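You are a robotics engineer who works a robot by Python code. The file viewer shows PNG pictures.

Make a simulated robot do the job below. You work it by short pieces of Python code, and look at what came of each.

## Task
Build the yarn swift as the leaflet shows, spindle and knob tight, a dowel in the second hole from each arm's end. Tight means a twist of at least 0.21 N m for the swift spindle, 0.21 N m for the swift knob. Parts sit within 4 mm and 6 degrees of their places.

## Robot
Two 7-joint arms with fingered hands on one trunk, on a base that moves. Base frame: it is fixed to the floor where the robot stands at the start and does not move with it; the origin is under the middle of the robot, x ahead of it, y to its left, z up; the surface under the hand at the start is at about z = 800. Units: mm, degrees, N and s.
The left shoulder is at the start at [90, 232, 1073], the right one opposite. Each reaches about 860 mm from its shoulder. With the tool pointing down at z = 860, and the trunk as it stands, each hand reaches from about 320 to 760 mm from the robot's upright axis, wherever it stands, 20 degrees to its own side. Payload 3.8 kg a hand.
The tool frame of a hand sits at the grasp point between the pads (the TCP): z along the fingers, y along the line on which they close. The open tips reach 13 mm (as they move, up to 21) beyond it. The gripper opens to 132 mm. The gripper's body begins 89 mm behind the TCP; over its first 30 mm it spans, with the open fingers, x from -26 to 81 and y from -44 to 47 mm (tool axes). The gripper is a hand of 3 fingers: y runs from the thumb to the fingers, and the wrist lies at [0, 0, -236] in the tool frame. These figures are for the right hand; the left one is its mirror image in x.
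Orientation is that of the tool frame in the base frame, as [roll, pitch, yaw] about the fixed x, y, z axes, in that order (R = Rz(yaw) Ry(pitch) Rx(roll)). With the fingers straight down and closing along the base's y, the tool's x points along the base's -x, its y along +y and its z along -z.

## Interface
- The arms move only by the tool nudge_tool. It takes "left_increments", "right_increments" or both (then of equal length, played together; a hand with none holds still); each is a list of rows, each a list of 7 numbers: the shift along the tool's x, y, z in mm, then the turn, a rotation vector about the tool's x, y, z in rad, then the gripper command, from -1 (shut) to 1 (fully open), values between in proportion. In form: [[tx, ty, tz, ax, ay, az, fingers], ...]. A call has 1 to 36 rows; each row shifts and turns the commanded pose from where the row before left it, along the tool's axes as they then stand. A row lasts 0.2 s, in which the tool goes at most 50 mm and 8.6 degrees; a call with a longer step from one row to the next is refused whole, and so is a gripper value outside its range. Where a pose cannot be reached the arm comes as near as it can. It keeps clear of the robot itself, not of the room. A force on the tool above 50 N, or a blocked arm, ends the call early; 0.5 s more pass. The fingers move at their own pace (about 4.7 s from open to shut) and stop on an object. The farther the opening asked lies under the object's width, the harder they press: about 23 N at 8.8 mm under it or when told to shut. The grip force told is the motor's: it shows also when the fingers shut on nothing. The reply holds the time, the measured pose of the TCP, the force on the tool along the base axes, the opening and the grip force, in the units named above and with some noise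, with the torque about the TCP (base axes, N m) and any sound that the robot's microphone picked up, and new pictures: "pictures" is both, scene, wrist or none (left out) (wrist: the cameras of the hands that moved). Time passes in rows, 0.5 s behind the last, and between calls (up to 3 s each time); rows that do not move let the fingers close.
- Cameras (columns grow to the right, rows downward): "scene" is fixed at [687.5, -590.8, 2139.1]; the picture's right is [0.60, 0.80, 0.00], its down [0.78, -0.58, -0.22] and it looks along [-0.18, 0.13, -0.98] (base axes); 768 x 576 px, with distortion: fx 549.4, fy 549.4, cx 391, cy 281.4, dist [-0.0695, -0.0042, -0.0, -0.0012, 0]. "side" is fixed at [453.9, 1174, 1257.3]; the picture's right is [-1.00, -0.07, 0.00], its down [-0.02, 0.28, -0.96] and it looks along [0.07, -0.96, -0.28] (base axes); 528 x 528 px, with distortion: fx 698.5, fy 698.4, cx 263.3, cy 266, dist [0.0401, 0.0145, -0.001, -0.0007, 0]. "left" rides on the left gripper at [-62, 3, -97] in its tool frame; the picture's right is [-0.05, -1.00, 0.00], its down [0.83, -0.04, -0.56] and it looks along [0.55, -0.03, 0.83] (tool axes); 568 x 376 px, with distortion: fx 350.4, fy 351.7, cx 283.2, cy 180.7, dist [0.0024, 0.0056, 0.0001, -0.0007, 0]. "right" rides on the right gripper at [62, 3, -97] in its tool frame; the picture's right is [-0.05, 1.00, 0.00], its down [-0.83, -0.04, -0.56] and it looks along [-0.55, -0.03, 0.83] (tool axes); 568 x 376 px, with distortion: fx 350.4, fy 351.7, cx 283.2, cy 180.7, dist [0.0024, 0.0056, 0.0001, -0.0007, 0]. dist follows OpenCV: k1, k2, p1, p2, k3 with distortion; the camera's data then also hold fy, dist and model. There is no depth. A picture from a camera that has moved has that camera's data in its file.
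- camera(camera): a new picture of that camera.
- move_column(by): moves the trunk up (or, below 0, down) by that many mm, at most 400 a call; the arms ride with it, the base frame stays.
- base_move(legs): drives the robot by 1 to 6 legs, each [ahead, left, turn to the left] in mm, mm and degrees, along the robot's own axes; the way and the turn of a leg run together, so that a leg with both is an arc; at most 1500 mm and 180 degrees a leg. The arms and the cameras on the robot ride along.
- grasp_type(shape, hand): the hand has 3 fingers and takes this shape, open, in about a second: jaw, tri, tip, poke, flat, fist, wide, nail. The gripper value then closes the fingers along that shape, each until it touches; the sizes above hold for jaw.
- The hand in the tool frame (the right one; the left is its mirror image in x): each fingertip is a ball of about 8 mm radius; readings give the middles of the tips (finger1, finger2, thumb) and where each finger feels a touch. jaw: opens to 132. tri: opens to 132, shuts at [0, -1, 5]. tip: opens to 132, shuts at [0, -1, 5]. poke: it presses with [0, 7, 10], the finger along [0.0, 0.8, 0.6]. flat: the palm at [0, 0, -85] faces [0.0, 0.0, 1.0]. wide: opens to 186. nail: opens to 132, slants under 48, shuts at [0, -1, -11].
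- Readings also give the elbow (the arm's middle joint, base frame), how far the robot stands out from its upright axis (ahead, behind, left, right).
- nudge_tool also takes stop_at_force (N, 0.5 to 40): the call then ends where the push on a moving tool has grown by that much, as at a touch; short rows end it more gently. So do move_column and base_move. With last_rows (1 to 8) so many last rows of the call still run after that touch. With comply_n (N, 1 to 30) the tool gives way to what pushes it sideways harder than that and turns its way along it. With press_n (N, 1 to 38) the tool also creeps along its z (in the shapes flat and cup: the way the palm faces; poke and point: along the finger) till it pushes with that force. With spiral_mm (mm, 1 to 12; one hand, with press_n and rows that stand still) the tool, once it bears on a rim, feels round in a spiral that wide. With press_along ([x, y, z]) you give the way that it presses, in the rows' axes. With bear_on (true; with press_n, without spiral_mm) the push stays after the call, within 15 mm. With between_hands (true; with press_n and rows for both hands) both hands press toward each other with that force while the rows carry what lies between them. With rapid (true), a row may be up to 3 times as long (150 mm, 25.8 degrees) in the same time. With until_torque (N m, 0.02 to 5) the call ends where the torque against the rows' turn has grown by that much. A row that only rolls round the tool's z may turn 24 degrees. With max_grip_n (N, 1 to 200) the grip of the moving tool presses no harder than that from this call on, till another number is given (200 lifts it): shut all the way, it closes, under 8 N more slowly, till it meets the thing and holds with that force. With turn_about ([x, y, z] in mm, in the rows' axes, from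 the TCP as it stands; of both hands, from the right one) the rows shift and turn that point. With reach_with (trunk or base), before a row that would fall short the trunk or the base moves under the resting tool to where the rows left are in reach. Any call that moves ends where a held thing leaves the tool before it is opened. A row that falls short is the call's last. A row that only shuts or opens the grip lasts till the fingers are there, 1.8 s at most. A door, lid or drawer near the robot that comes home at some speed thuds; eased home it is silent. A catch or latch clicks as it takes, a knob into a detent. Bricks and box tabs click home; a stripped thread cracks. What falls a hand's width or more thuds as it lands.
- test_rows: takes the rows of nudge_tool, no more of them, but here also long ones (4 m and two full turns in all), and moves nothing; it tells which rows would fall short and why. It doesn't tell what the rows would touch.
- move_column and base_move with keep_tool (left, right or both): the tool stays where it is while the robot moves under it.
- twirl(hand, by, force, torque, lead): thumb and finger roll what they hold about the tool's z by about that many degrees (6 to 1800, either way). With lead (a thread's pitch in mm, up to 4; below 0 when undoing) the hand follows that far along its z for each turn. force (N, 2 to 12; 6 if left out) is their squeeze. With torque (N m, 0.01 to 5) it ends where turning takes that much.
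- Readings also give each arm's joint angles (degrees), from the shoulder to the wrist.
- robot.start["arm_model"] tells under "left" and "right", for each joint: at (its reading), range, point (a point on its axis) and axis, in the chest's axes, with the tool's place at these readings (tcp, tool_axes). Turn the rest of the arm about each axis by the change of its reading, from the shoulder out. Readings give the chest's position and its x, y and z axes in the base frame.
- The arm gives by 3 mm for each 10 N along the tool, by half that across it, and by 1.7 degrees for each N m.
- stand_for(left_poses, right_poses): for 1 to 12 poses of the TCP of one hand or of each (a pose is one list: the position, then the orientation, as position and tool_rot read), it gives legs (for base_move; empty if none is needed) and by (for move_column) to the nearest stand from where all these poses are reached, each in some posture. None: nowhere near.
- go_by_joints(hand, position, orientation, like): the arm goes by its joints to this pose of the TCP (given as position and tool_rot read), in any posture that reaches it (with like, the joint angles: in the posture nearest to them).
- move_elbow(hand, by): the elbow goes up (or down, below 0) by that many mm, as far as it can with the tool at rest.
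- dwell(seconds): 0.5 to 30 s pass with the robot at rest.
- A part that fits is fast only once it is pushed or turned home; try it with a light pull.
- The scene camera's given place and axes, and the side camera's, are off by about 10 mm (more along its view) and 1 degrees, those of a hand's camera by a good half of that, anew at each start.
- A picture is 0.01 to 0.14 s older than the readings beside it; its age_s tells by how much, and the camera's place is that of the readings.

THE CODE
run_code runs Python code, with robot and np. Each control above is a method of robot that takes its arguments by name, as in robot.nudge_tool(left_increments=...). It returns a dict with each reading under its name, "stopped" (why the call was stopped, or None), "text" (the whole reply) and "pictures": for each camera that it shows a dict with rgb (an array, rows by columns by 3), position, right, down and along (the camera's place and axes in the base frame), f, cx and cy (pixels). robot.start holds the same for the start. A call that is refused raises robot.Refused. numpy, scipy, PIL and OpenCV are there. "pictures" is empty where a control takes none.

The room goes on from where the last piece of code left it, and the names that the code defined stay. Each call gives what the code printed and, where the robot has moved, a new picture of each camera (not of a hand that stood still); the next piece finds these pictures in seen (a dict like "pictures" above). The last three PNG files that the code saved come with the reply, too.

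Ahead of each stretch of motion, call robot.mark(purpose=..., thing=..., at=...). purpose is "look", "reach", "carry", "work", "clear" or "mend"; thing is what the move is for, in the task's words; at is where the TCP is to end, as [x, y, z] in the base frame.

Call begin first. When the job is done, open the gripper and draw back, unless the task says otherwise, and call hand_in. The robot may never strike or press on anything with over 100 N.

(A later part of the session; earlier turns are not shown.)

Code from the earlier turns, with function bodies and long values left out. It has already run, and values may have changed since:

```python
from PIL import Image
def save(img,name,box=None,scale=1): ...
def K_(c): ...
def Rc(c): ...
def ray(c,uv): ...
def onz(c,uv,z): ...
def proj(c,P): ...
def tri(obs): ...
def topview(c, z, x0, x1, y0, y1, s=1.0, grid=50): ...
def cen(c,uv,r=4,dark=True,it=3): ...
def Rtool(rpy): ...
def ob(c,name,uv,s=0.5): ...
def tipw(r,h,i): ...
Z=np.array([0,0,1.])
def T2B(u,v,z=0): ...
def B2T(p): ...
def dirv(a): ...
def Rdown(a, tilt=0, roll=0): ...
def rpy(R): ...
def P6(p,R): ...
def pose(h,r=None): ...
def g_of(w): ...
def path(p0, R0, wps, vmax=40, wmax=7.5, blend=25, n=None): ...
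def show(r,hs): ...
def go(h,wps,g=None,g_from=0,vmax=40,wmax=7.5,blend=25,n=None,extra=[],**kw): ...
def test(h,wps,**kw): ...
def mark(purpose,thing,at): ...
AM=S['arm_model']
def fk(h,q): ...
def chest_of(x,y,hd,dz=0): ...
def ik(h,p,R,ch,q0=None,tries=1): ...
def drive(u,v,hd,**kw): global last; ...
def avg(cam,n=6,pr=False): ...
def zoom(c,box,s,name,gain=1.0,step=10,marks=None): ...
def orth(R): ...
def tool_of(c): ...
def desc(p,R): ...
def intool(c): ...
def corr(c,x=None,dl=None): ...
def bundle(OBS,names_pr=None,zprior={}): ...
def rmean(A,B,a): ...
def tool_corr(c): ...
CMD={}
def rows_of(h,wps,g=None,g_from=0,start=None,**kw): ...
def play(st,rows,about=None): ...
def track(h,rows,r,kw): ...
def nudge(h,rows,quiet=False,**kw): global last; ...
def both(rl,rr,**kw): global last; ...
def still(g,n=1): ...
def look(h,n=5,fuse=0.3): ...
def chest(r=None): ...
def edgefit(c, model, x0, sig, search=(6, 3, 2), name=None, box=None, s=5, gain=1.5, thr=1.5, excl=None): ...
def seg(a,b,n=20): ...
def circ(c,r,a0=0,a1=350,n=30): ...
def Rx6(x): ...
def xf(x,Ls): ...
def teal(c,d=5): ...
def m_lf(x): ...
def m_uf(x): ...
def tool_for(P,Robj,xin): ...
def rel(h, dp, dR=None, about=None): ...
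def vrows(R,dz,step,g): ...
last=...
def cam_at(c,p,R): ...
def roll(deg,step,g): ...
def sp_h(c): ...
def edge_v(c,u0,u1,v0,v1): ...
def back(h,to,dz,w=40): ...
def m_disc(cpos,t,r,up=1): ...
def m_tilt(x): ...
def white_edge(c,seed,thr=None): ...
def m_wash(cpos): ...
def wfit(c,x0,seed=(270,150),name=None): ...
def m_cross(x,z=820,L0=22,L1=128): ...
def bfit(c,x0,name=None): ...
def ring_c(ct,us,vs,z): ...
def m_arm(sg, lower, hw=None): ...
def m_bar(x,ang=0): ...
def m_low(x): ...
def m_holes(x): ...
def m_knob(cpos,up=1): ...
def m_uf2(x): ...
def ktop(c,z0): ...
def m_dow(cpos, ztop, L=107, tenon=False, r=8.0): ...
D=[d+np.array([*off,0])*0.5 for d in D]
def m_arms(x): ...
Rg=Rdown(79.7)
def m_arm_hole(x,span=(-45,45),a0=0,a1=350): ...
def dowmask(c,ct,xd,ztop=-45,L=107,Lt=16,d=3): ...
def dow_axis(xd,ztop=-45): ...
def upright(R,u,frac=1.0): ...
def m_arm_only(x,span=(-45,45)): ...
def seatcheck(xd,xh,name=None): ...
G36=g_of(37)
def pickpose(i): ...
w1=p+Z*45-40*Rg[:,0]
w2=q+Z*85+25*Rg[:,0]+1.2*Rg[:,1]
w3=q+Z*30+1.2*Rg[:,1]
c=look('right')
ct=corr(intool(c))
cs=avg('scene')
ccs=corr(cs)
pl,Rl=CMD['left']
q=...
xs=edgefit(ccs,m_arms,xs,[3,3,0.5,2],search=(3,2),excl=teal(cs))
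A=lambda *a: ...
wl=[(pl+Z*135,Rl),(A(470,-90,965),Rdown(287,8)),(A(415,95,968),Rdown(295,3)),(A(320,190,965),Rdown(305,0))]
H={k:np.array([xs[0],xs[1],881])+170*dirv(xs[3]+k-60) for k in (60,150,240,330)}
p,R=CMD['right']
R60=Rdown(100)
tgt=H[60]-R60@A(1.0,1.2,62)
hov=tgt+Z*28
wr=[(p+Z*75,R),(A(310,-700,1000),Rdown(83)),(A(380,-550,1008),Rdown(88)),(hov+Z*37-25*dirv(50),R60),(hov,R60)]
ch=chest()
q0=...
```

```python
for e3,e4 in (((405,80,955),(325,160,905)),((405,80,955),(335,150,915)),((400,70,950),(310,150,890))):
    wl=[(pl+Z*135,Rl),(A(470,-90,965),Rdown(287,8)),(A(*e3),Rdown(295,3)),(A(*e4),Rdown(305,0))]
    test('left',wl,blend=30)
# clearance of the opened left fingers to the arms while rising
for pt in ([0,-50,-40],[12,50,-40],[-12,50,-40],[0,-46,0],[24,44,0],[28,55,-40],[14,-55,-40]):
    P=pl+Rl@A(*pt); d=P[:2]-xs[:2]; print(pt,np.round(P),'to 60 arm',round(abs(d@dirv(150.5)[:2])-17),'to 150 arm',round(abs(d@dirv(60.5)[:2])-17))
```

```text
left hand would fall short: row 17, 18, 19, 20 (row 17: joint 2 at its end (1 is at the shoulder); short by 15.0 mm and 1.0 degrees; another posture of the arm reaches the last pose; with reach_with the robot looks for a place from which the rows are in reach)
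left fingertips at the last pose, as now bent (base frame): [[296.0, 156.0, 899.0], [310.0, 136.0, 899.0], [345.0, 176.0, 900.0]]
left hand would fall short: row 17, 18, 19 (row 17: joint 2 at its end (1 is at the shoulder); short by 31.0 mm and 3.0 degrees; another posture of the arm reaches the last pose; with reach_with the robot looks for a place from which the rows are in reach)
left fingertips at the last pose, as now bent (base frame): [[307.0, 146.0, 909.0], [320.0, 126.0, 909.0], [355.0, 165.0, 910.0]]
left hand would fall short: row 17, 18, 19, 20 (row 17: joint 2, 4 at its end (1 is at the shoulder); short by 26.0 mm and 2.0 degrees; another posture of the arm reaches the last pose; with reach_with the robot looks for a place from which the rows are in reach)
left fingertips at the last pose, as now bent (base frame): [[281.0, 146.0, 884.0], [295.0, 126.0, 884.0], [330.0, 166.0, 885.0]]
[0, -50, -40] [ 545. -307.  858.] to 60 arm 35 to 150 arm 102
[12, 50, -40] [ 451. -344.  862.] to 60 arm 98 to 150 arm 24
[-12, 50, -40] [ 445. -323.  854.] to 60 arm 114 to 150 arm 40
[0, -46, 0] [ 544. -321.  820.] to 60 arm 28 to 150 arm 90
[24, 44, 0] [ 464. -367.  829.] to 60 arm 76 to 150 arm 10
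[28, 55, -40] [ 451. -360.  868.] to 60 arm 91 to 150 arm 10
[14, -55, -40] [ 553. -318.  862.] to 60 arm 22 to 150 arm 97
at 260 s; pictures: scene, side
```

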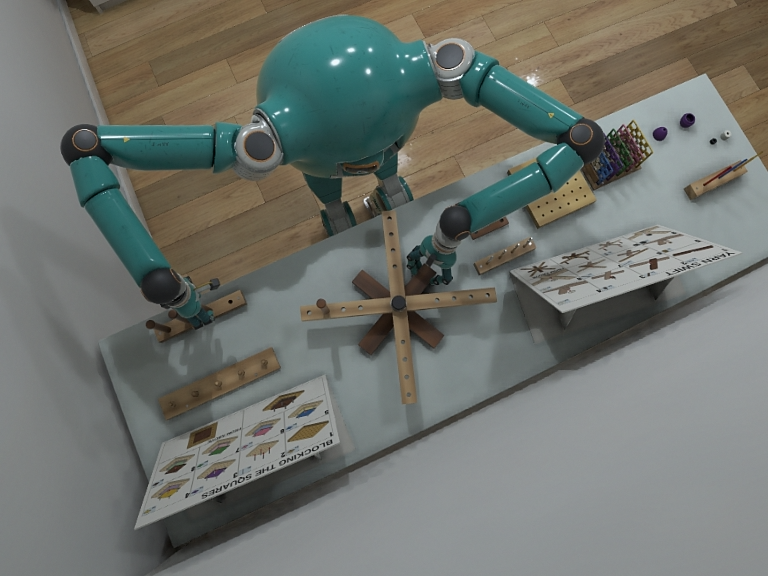

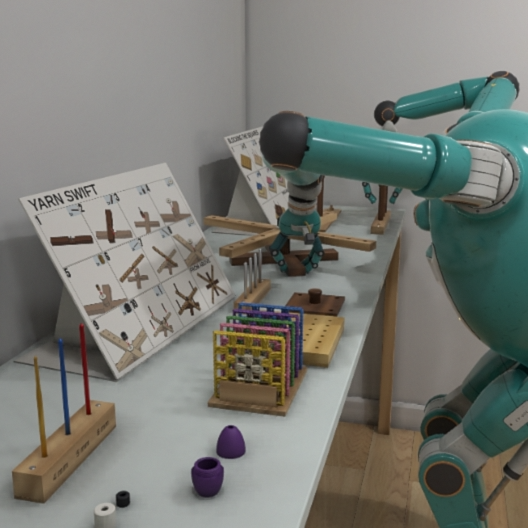

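```python
w1=pl+Z*135+dirv(100)*22
for e3,e4 in (((420,95,965),(335,235,935)),((420,95,965),(350,200,935)),((420,95,965),(345,210,955)),((420,95,965),(365,170,940))):
    wl=[(w1,Rl),(A(470,-90,965),Rdown(287,10)),(A(*e3),Rdown(290,6)),(A(*e4),Rdown(295,5))]
    print(e4); test('left',wl,blend=30)
```

```text
(335, 235, 935)
left hand would fall short: row 17, 18, 19, 20, 21 (row 17: joint 2 at its end (1 is at the shoulder); short by 14.0 mm and 0.0 degrees; another posture of the arm reaches the last pose; with reach_with the robot looks for a place from which the rows are in reach)
left fingertips at the last pose, as now bent (base frame): [[306.0, 235.0, 929.0], [316.0, 214.0, 931.0], [357.0, 246.0, 931.0]]
(350, 200, 935)
left hand would fall short: row 17, 18, 19, 20 (row 17: joint 2 at its end (1 is at the shoulder); short by 17.0 mm and 1.0 degrees; another posture of the arm reaches the last pose; with reach_with the robot looks for a place from which the rows are in reach)
left fingertips at the last pose, as now bent (base frame): [[321.0, 200.0, 928.0], [331.0, 179.0, 931.0], [372.0, 211.0, 931.0]]
(345, 210, 955)
left hand would fall short: row 17, 18, 19, 20 (row 17: joint 2 at its end (1 is at the shoulder); short by 21.0 mm and 1.0 degrees; another posture of the arm reaches the last pose; with reach_with the robot looks for a place from which the rows are in reach)
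left fingertips at the last pose, as now bent (base frame): [[316.0, 210.0, 948.0], [326.0, 189.0, 950.0], [367.0, 221.0, 950.0]]
(365, 170, 940)
left hand would fall short: row 17, 18, 19 (row 17: joint 2 at its end (1 is at the shoulder); short by 19.0 mm and 1.0 degrees; another posture of the arm reaches the last pose; with reach_with the robot looks for a place from which the rows are in reach)
left fingertips at the last pose, as now bent (base frame): [[336.0, 170.0, 933.0], [347.0, 149.0, 935.0], [388.0, 181.0, 935.0]]
at 260 s; pictures: scene, side
```

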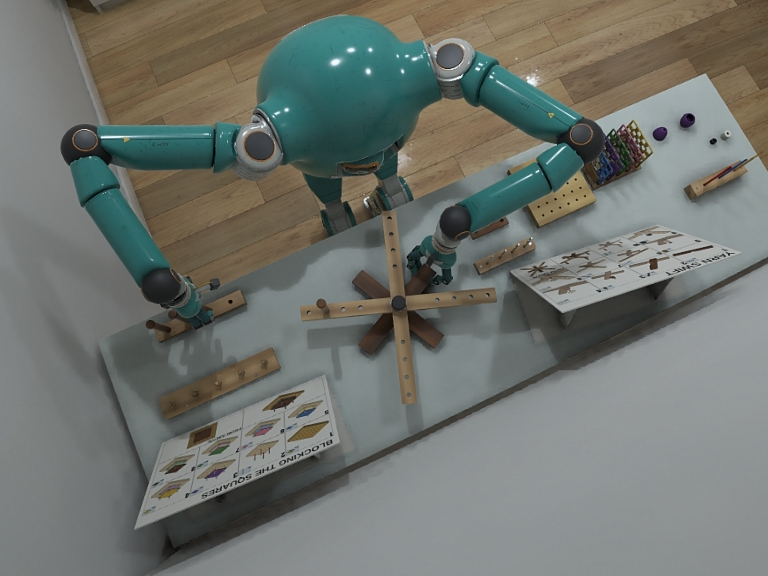

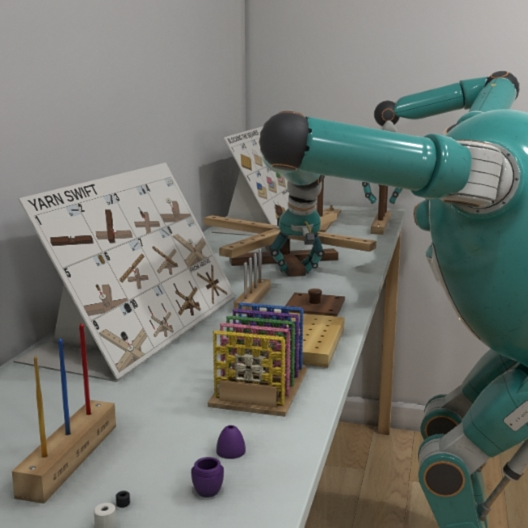

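```python
for e in ((385,30,945),(400,30,945),(420,20,950)):
    wl=[(w1,Rl),(A(460,-120,962),Rdown(287,10)),(A(*e),Rdown(290,0))]
    t_=robot.test_rows(left_increments=rows_of('left',wl,blend=30))['text']; print(e,t_[:150])
    if t_.startswith('every'): break
GL=g_of(50)
mark('reach','dowel',CMD['right'][0])
r=both(still(GL,3),[[1.2,0.6,0,0,0,0,-1]]+still(-1,2))
print(r.get('right_touch'),r.get('left_touch'))
c=look('right'); ct=corr(intool(c))
xd=edgefit(ct,m_dow(ct['position'],-45),[-3.5,3.3,-0.3,2.8],[4,4,4,4],search=(12,6,3,2),excl=teal(c))
```

```text
(385, 30, 945) every row is in reach
left fingertips at the last pose, as now bent (base frame): [[357.0, 33.0, 939.0], [365.0, 11.0, 939.0], [409.0, 40.0, 940.0]]
t 260.9 stopped: None
  left [ 500.3 -333.   819.6] xang -74.5 zdir [  5.1 -18.9] F [-0.9, 0.0, 0.5] T [0.02, 0.01, -0.01] w 48.9 gf 0.1 
    tips [[-11.8, 31.6, 4.6], [11.7, 31.9, 4.7], [-0.2, -34.0, 4.5]] q [122.6, 57.9, -94.4, 123.4, -97.6, 54.3, 121.4] elb [505.6, 29.2, 1132.6]
  right [ 268.3 -814.1  884. ] xang 79.8 zdir [-0.  -0.2] F [0.2, -0.5, -0.8] T [-0.01, -0.01, -0.04] w 18.4 gf 0.0 
    tips [[12.8, 17.4, 4.8], [-11.9, 16.2, 4.8], [-0.2, -16.8, 3.6]] q [100.0, 136.4, -83.0, 124.6, 107.3, -75.7, 10.0] elb [-20.8, -785.7, 1185.9]
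  | left_mean force: [-0.51, 0.38, 0.69]
  | right_mean force: [0.24, 0.2, -0.08]
  | left joints allow a turn about the tool's z of: [290.0, -50.0]
  | right joints allow a turn about the tool's z of: [170.0, -180.0]
  dev left [ 0.1  0.4 -0.6] [-0.06 -0.05 -0.  ]
  dev right [-1.5  0.3 -0.5] [-0.07 -0.02  0.02]
None None
  cam right [ 269.3 -814.4  884.8] xang 79.84 zdir [ 0.02 -0.34] dev [-0.1 -0.2  0.4]
fit [-2.97  2.01 -1.03  2.63] n 66 / 90 med px 0.26
at 261 s; pictures: scene, right, left, side
```

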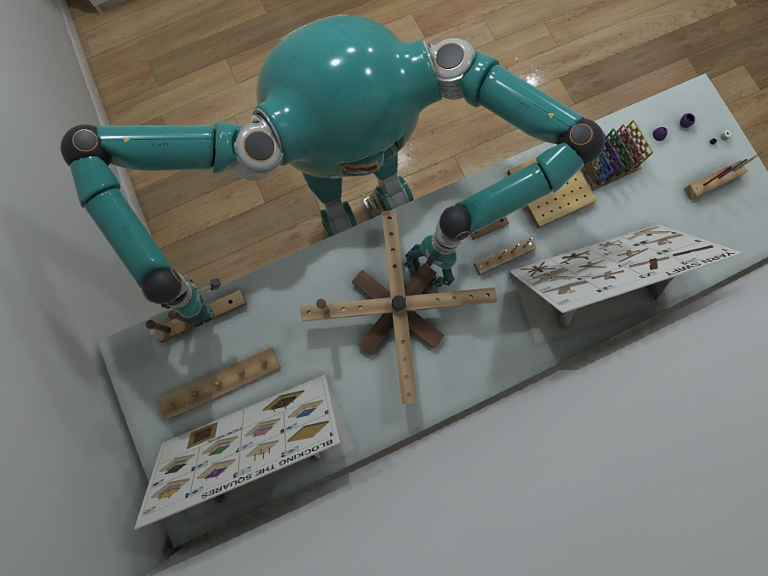

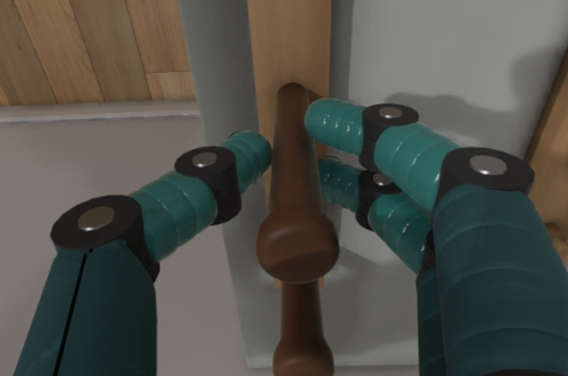

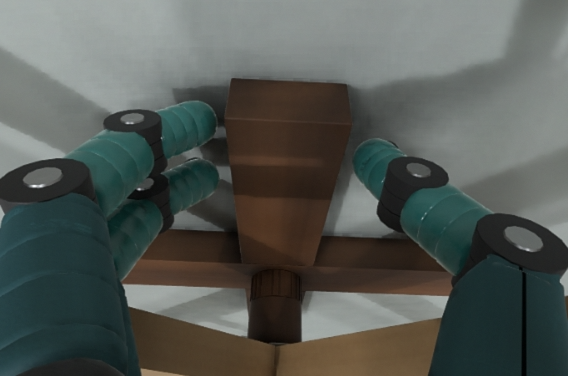

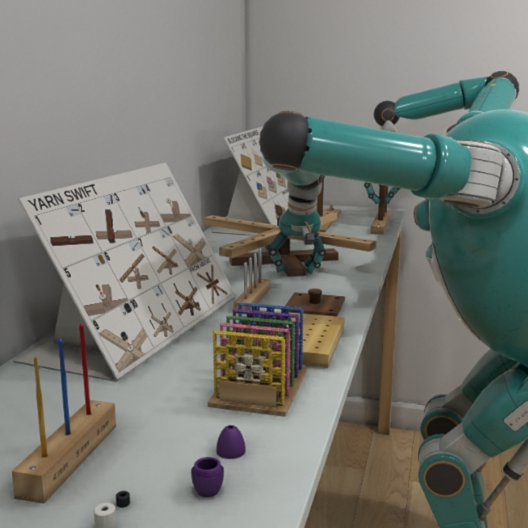

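```python
p,R=CMD['right']; pl,Rl=CMD['left']
tgt=H[60]-R60@A(-0.3,1.2,62)+A(-0.5,1.8,0); hov=tgt+Z*26
mark('carry','dowel',tgt)
rl=rows_of('left',wl,blend=30)
rr=still(-1,4)+vrows(R,5,5,-1)+vrows(R,18,9,-1); st=play(CMD['right'],rr,None)
wr=[(p+Z*75,R),(A(310,-700,1000),Rdown(83)),(A(378,-548,1008),Rdown(88)),(hov+Z*39-25*dirv(50),R60),(hov,R60)]
rr+=rows_of('right',wr,start=st,vmax=40,blend=40); print(len(rl),len(rr))
r=both(rl,rr)
def hovercheck(xd,hole,ang,sr=(12,6,3,2),sg=3):
    c=look('right',6); ct=corr(intool(c))
    xd=edgefit(ct,m_dow(ct['position'],-45),xd,[5,5,5,5],search=sr,excl=teal(c))
    p,R=CMD['right']; cw=cam_at(c,p,R); ex=teal(c)|dowmask(c,ct,xd)
    def mm(x):
        c0=np.array(x[:3]); a=dirv(x[3]); b=dirv(x[3]+90)
        return [circ(c0,5.13,n=40)]+[circ(c0+k*a,5.13,n=24) for k in (-40,40)]+[seg(c0-55*a+t*17*b,c0+55*a+t*17*b,30) for t in (1,-1)]
    xh=edgefit(cw,mm,list(hole[:3])+[ang],[sg,sg,2,2],search=sr,excl=ex,name='a.png',box=(170,0,420,200),s=5,gain=1.2)
    B,u,tip=dow_axis(xd); print('tip',p+R@tip,'hole',xh,'lean',np.degrees(R@u)[:2])
    zoom(c,(260,50,320,110),16,'b.png',1.5,step=5); return c,xd,xh
c,xd,xh=hovercheck(xd,H[60],60.5)
```

```text
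15 28
t 268.7 stopped: None
  left [382.9  28.6 945.3] xang -69.7 zdir [0.1 0.3] F [-0.4, -0.1, -0.3] T [0.01, -0.02, 0.02] w 50.0 gf 0.0 
    tips [[-11.3, 32.6, 5.1], [11.4, 33.5, 4.6], [-0.2, -34.0, 4.5]] q [12.4, 86.8, 53.0, 142.4, -62.0, 115.3, 90.6] elb [271.2, 266.8, 1046.4]
  right [ 611.9 -287.9  968.1] xang 99.8 zdir [-0.   0.2] F [-1.1, 0.6, 0.2] T [0.02, 0.01, -0.02] w 6.2 gf 7.9 
    tips [[11.5, 4.1, 3.4], [-12.2, 13.1, 4.4], [0.3, -11.0, 2.4]] q [130.7, 24.0, -71.3, 61.1, 99.4, -100.1, 46.8] elb [427.4, -517.9, 1150.6]
  | right_touch: [[4.1, 2.3, 3.7], [-7.8, 9.3, 4.8], [-0.7, -3.9, 2.6]]
  | left joints allow a turn about the tool's z of: [260.0, -80.0]
  | right joints allow a turn about the tool's z of: [130.0, -210.0]
  dev left [-2.1 -1.4  0.3] [ 0.26 -0.12  0.3 ]
  dev right [-1.3 -1.3 -0.9] [ 0.2   0.03 -0.2 ]
  cam right [ 613.9 -287.5  969.4] xang 99.81 zdir [-0.2  0.2] dev [ 1.1 -0.5  0.6]
fit [-6.25  5.07 -2.02  1.04] n 51 / 90 med px 0.24
fit [ 614.28 -286.78  882.98   59.81] n 89 / 148 med px 0.35
tip [ 613.86 -288.78  891.92] hole [ 614.28 -286.78  882.98   59.81] lean [-2.12  0.27]
at 269 s; pictures: scene, right, left, side, a.png, b.png
```

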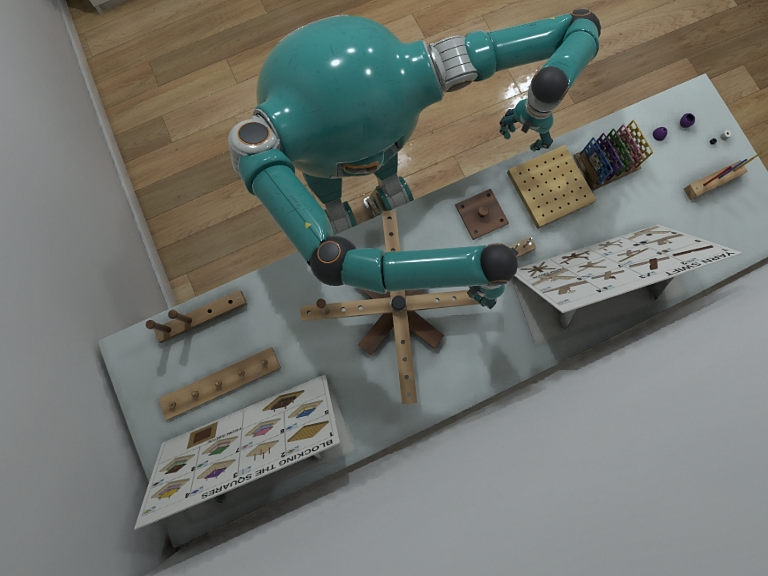

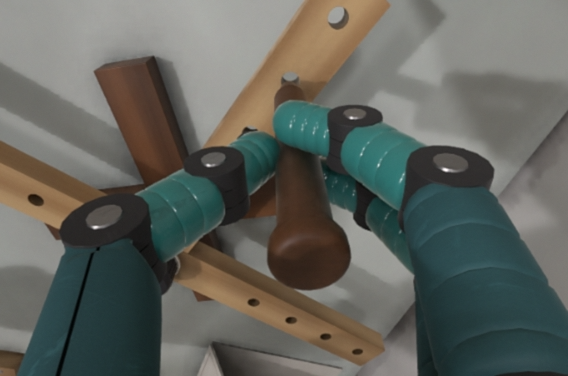

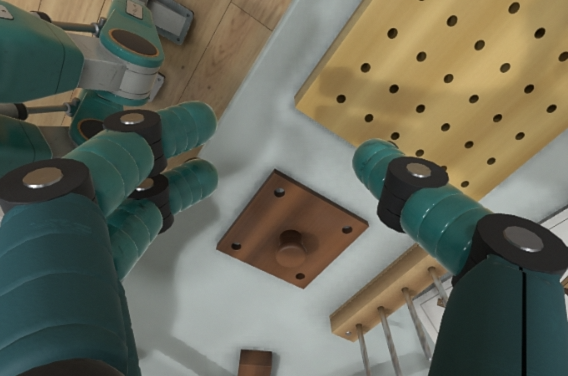

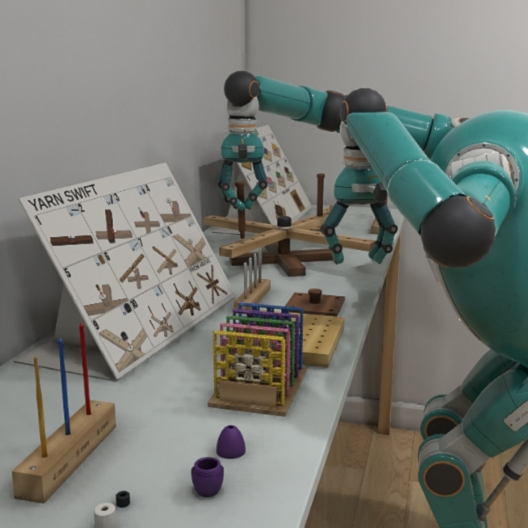

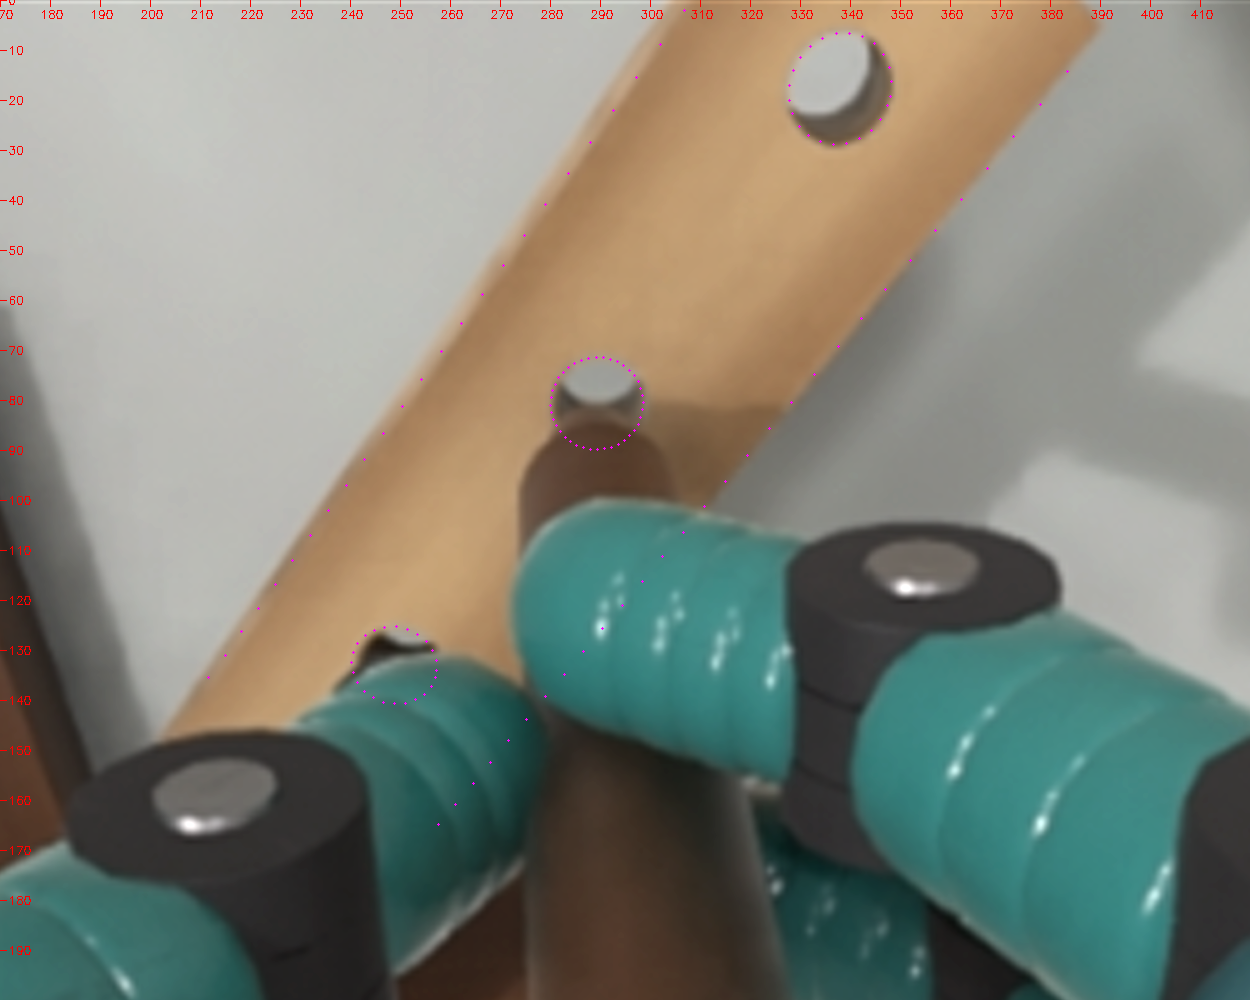

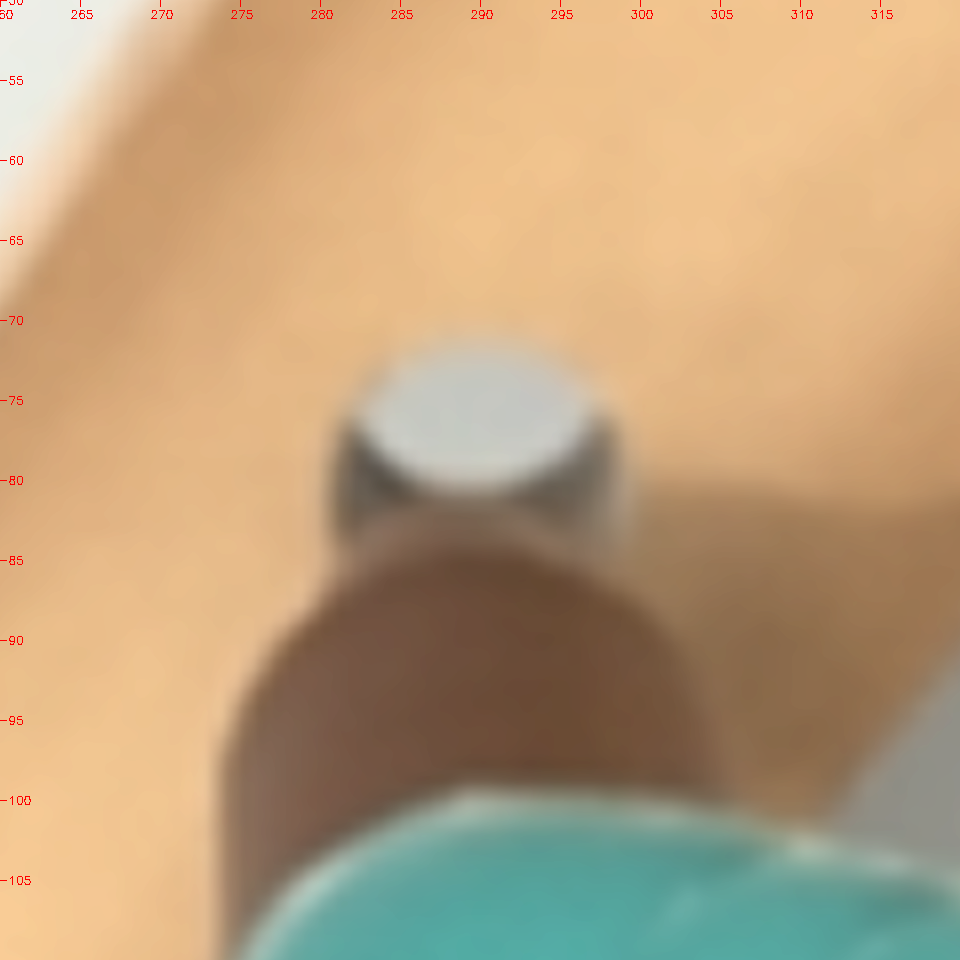

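```python
B,u,tip=dow_axis(xd); p,R=CMD['right']; Q=upright(R,u,0.8)
hole=A(xh[0],xh[1]-0.2,882.5); q=hole+Z*2.2-Q@tip
r=go('right',[(q,Q)],vmax=8,wmax=2)
c,xd,xh=hovercheck(xd,hole,xh[3],sr=(5,3,2))
```

```text
t 269.7 stopped: None
  right [ 611.5 -285.7  960.9] xang 99.8 zdir [ 1.6 -0.1] F [0.7, 0.2, 0.3] T [-0.01, 0.01, -0.02] w 6.2 gf 8.3 
    tips [[11.5, 4.1, 3.4], [-12.2, 13.1, 4.4], [0.3, -11.0, 2.4]] q [130.9, 24.9, -73.1, 64.3, 99.2, -97.7, 48.7] elb [426.7, -521.6, 1149.1]
  | right_touch: [[4.9, 2.7, 3.6], [-8.0, 9.8, 5.3], [-0.4, -4.1, 2.8]]
  | right joints allow a turn about the tool's z of: [120.0, -220.0]
  dev right [ 0.2 -0.6 -0.7] [-0.   -0.01 -0.1 ]
  cam right [ 612.2 -285.5  961.1] xang 99.82 zdir [ 1.67 -0.11] dev [ 0.9 -0.3 -0.3]
fit [-6.48  5.05 -0.43  1.1 ] n 49 / 90 med px 0.27
fit [ 612.7  -286.17  883.71   58.95] n 63 / 148 med px 0.29
tip [ 614.38 -285.42  884.37] hole [ 612.7  -286.17  883.71   58.95] lean [-0.54  1.03]
at 270 s; pictures: scene, right, side, a.png, b.png
```

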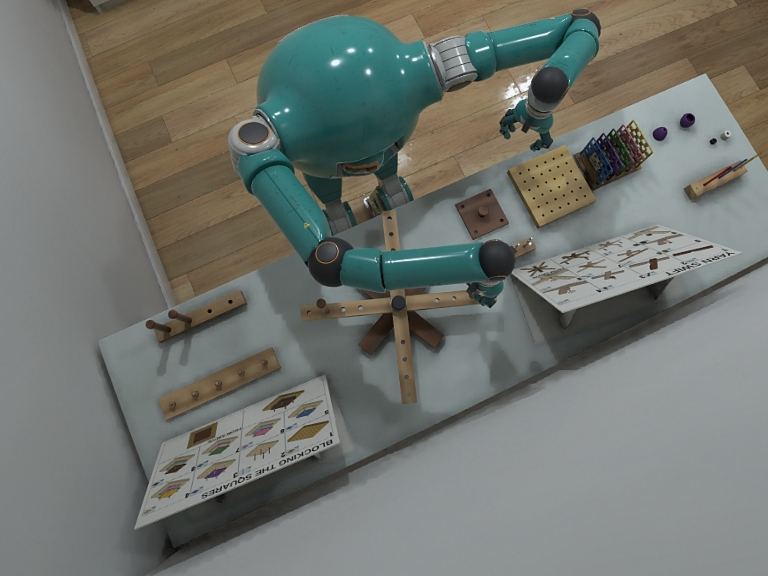

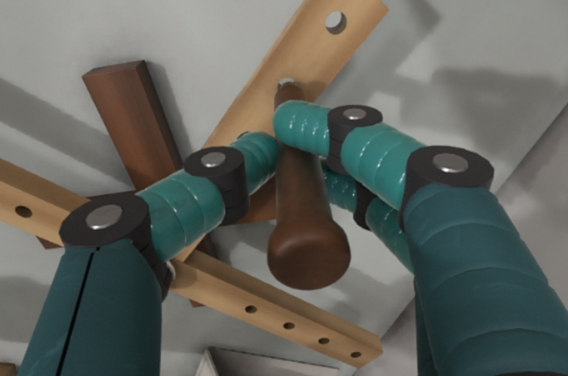

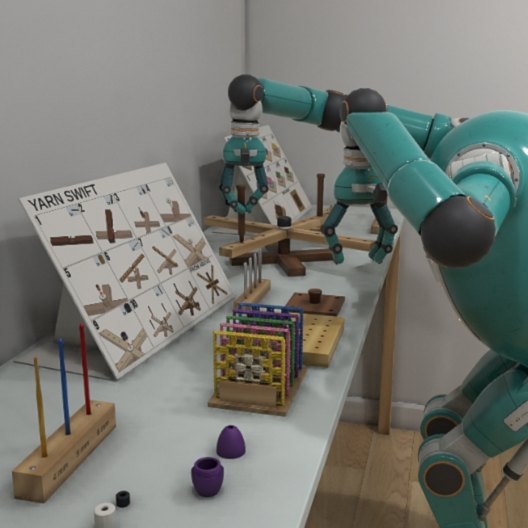

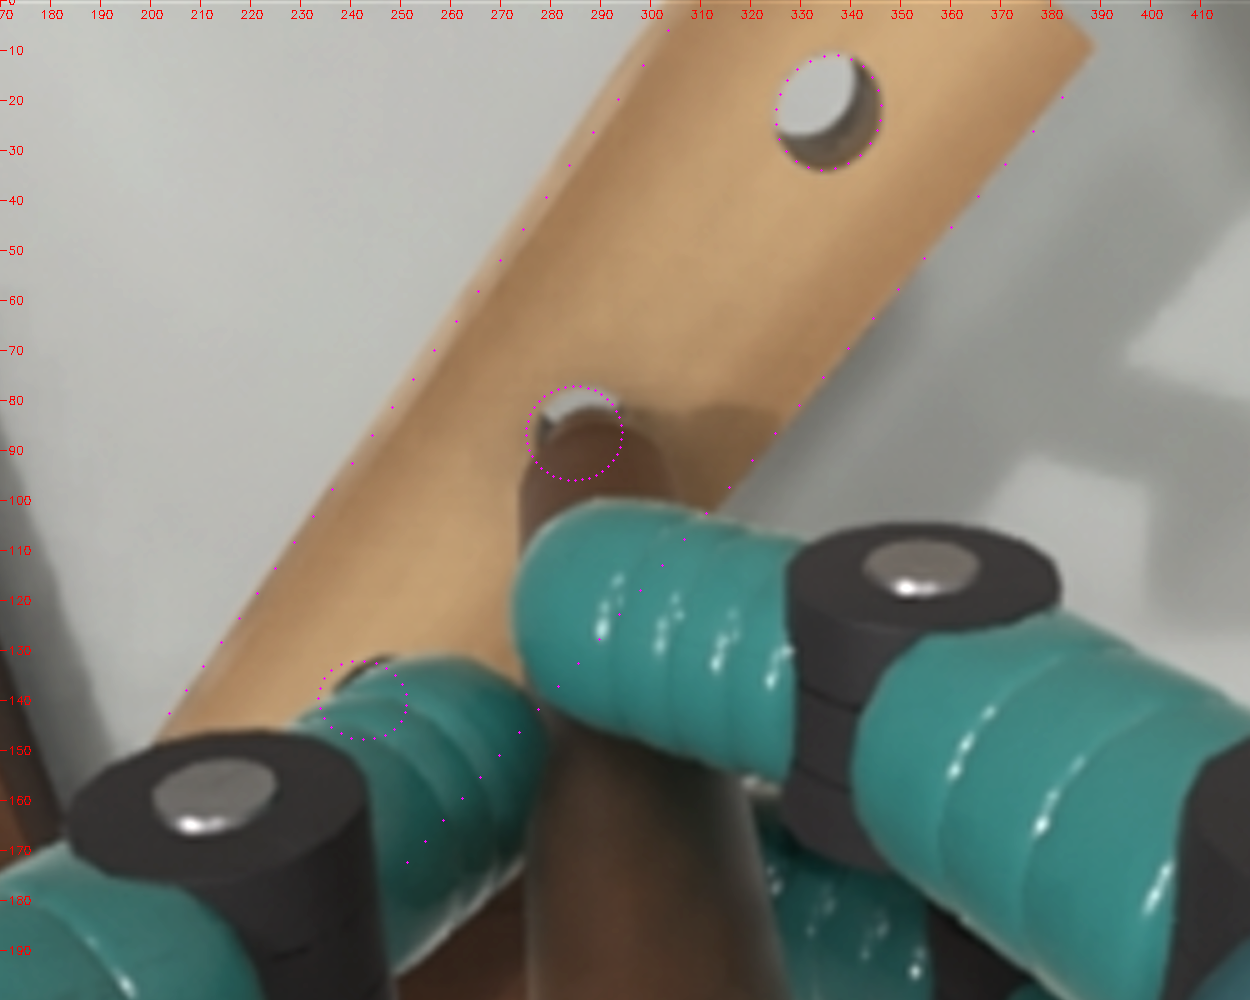

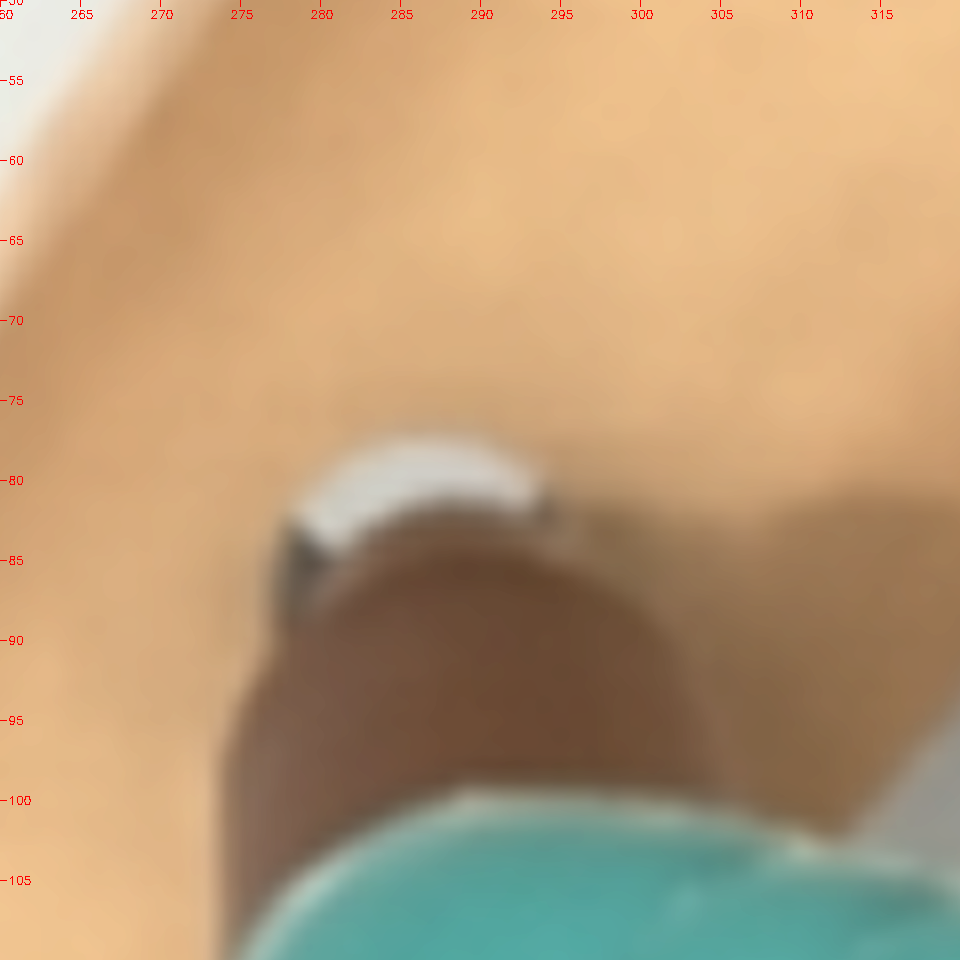

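```python
p,R=CMD['right']; xd[2]=-2.02
rows=[[0.3,-1.0,0.7,0,0,0,-1]]+vrows(R,-4,1.4,-1)+vrows(R,-15,3.8,-1)
r=nudge('right',rows,stop_at_force=3.5)
c1,xd2,xa=seatcheck(xd,[613.5,-286.3,881,59.8],'a.png')
cd=avg('side',8); zoom(cd,(195,160,345,285),7,'b.png',1.5)
```

```text
t 271.8 stopped: None
  right [ 610.7 -286.3  941.5] xang 99.9 zdir [ 1.6 -0. ] F [-0.1, -0.4, -0.6] T [-0.02, -0.01, 0.06] w 6.1 gf 7.9 
    tips [[11.5, 4.1, 3.4], [-12.2, 13.1, 4.4], [0.3, -11.0, 2.4]] q [129.0, 25.1, -73.4, 66.0, 98.0, -96.3, 49.5] elb [427.3, -524.9, 1135.7]
  | right_touch: [[5.4, 3.5, 3.7], [-8.2, 10.3, 5.6], [-0.8, -4.3, 3.1]]
  | right joints allow a turn about the tool's z of: [120.0, -220.0]
  dev right [ 0.1 -1.1 -0.1] [0.09 0.02 0.05]
  cam right [ 613.2 -285.4  943.7] xang 99.94 zdir [ 1.69 -0.08] dev [2.6 0.2 2.1]
fit [-6.1   4.96 -2.39  1.15] n 50 / 90 med px 0.12
fit [ 611.39 -284.99  890.47   59.68] n 73 / 132 med px 0.55
shoulder [ 614.74 -287.74  880.26] arm [ 611.39 -284.99  890.47   59.68] lean [-0.24 -0.17]
at 272 s; pictures: scene, right, side, a.png, b.png
```

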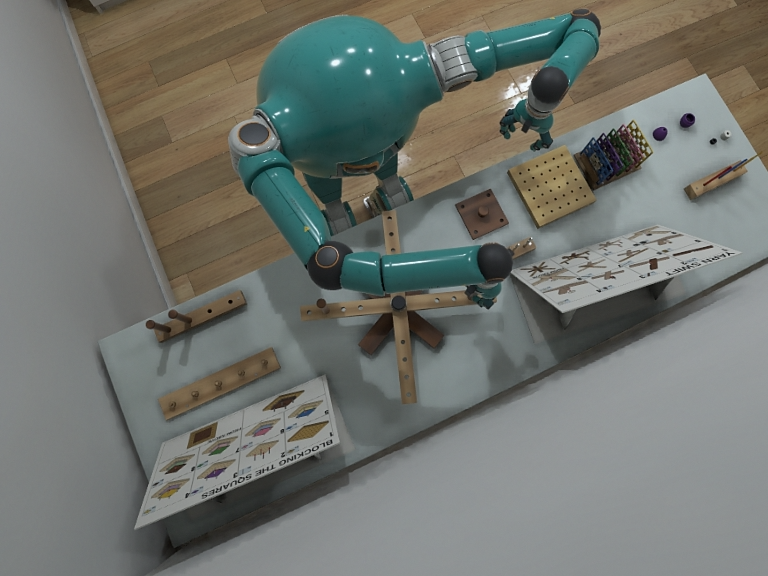

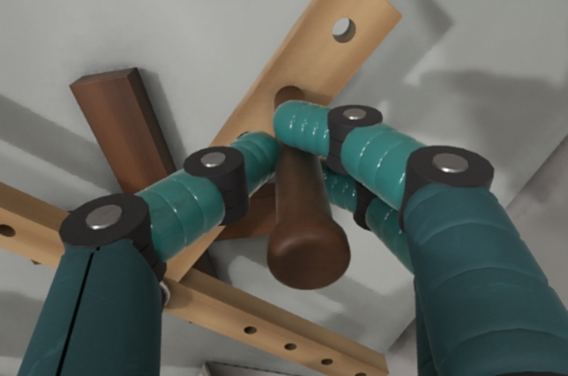

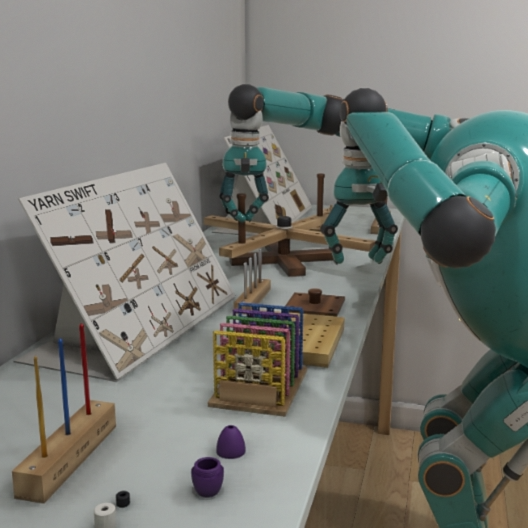

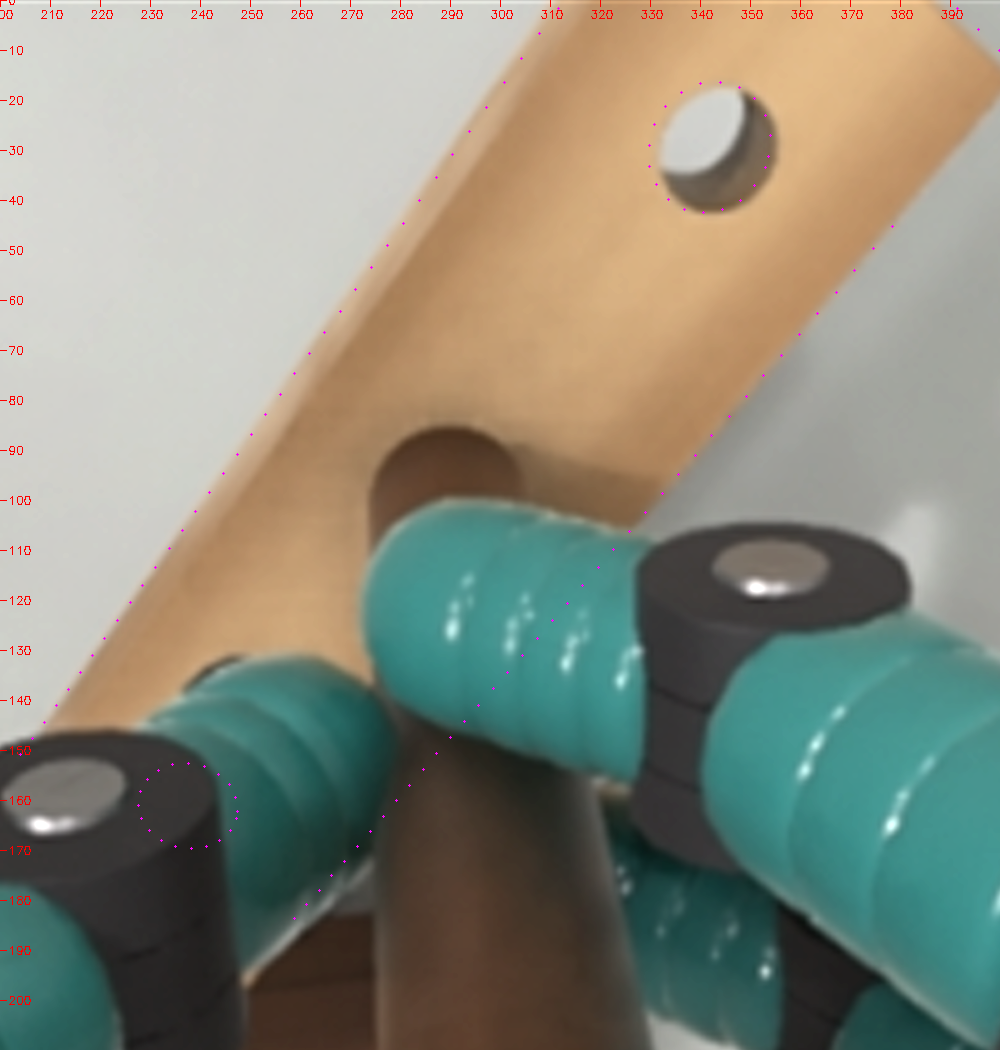

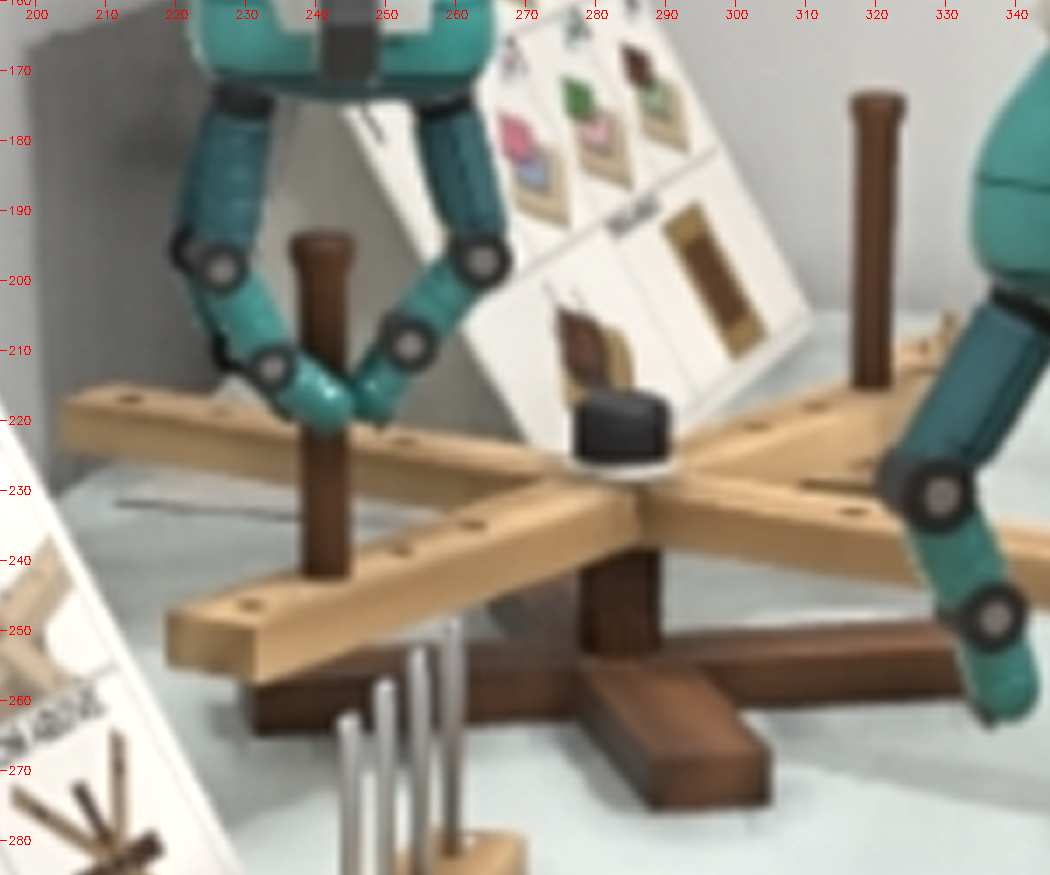

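```python
p,R=CMD['right']; mark('work','dowel',p-Z*2.5)
cd0=cd
r=nudge('right',vrows(R,-2.6,1.3,-1))
cd=avg('side',8)
print('side diff',np.abs(cd['f32']-cd0['f32'])[243:260,218:240].mean())
Image.fromarray(np.hstack([zoom(k,(212,225,272,265),10,None,1.5) for k in (cd0,cd)])).save('b.png')
mark('clear','dowel',p+Z*50-40*R[:,0])
r=nudge('right',still(G36))
p,R=CMD['right']
q=pickpose(2)+Rg@A(0.6,0.5,0); mark('reach','dowel',q)
w1=p+Z*50-40*R60[:,0]; w2=q+Z*85+25*Rg[:,0]+1.2*Rg[:,1]; w3=q+Z*30+1.2*Rg[:,1]
wr=[(w1,R),(A(375,-545,1013),Rdown(88)),(w2,Rg),(w3,Rg),(q,Rg)]
t_=robot.test_rows(right_increments=rows_of('right',wr,vmax=40,blend=35))['text']; print(t_)
if t_.startswith('every'):
    r=go('right',wr,vmax=40,blend=35)
    c=look('right'); ct=corr(intool(c))
    xd=edgefit(ct,m_dow(ct['position'],-45),[-3.5,3.3,-0.3,2.8],[4,4,4,4],search=(12,6,3,2),excl=teal(c),name='a.png')
    cd=avg('side',8); zoom(cd,(195,160,345,285),7,'c.png',1.5)
```

```text
t 272.7 stopped: None
  right [ 611.7 -285.9  939.5] xang 99.8 zdir [ 1.5 -0. ] F [0.0, 0.9, 0.0] T [0.01, -0.01, 0.01] w 6.1 gf 8.1 
    tips [[11.5, 4.1, 3.4], [-12.2, 13.1, 4.4], [0.3, -11.0, 2.4]] q [128.8, 25.1, -73.5, 66.3, 97.9, -96.0, 49.6] elb [433.2, -524.9, 1137.3]
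  | right_touch: [[5.0, 2.7, 4.4], [-7.9, 10.3, 3.1], [-0.5, -3.9, 3.2]]
  | right joints allow a turn about the tool's z of: [120.0, -220.0]
  dev right [ 0.3 -0.4 -0.1] [ 0.05  0.13 -0.09]
side diff 12.111519607843137
t 273.9 stopped: None
  right [ 611.7 -285.9  939.3] xang 99.8 zdir [ 1.5 -0. ] F [-0.8, 1.0, -0.1] T [0.03, 0.03, 0.0] w 38.2 gf 0.0 
    tips [[12.0, 25.6, 4.5], [-11.5, 26.9, 5.9], [-0.2, -26.9, 4.1]] q [128.7, 25.1, -73.5, 66.3, 97.9, -96.0, 49.6] elb [429.4, -526.6, 1132.2]
  | left_mean force: [-0.07, 0.0, 0.07]
  | right_mean force: [-0.08, 0.07, 0.03]
  | right joints allow a turn about the tool's z of: [120.0, -220.0]
  dev right [ 0.2 -0.3 -0.3] [ 0.03  0.09 -0.06]
every row is in reach
right fingertips at the last pose, as now bent (base frame): [[289.0, -863.0, 879.0], [285.0, -887.0, 879.0], [234.0, -865.0, 880.0]]
t 278.8 stopped: None
  right [ 259.6 -870.4  883.4] xang 79.8 zdir [ 0.4 -0.1] F [-0.6, 0.1, 0.4] T [-0.02, 0.01, -0.01] w 38.2 gf 0.0 
    tips [[12.0, 25.6, 4.5], [-11.1, 25.7, 4.9], [-0.2, -27.3, 3.5]] q [108.4, 135.9, -91.4, 114.0, 105.6, -79.4, 0.0] elb [-23.3, -792.2, 1167.6]
  | right joints allow a turn about the tool's z of: [170.0, -170.0]
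  dev right [-1.  -1.4 -0.6] [-0.07 -0.39  0.1 ]
  cam right [ 260.8 -870.7  884.6] xang 79.85 zdir [ 0.25 -0.06] dev [ 0.5 -1.2  0.8]
fit [-3.13  0.7  -0.36  0.5 ] n 87 / 90 med px 0.36
at 279 s; pictures: scene, right, side, b.png, a.png, c.png
```

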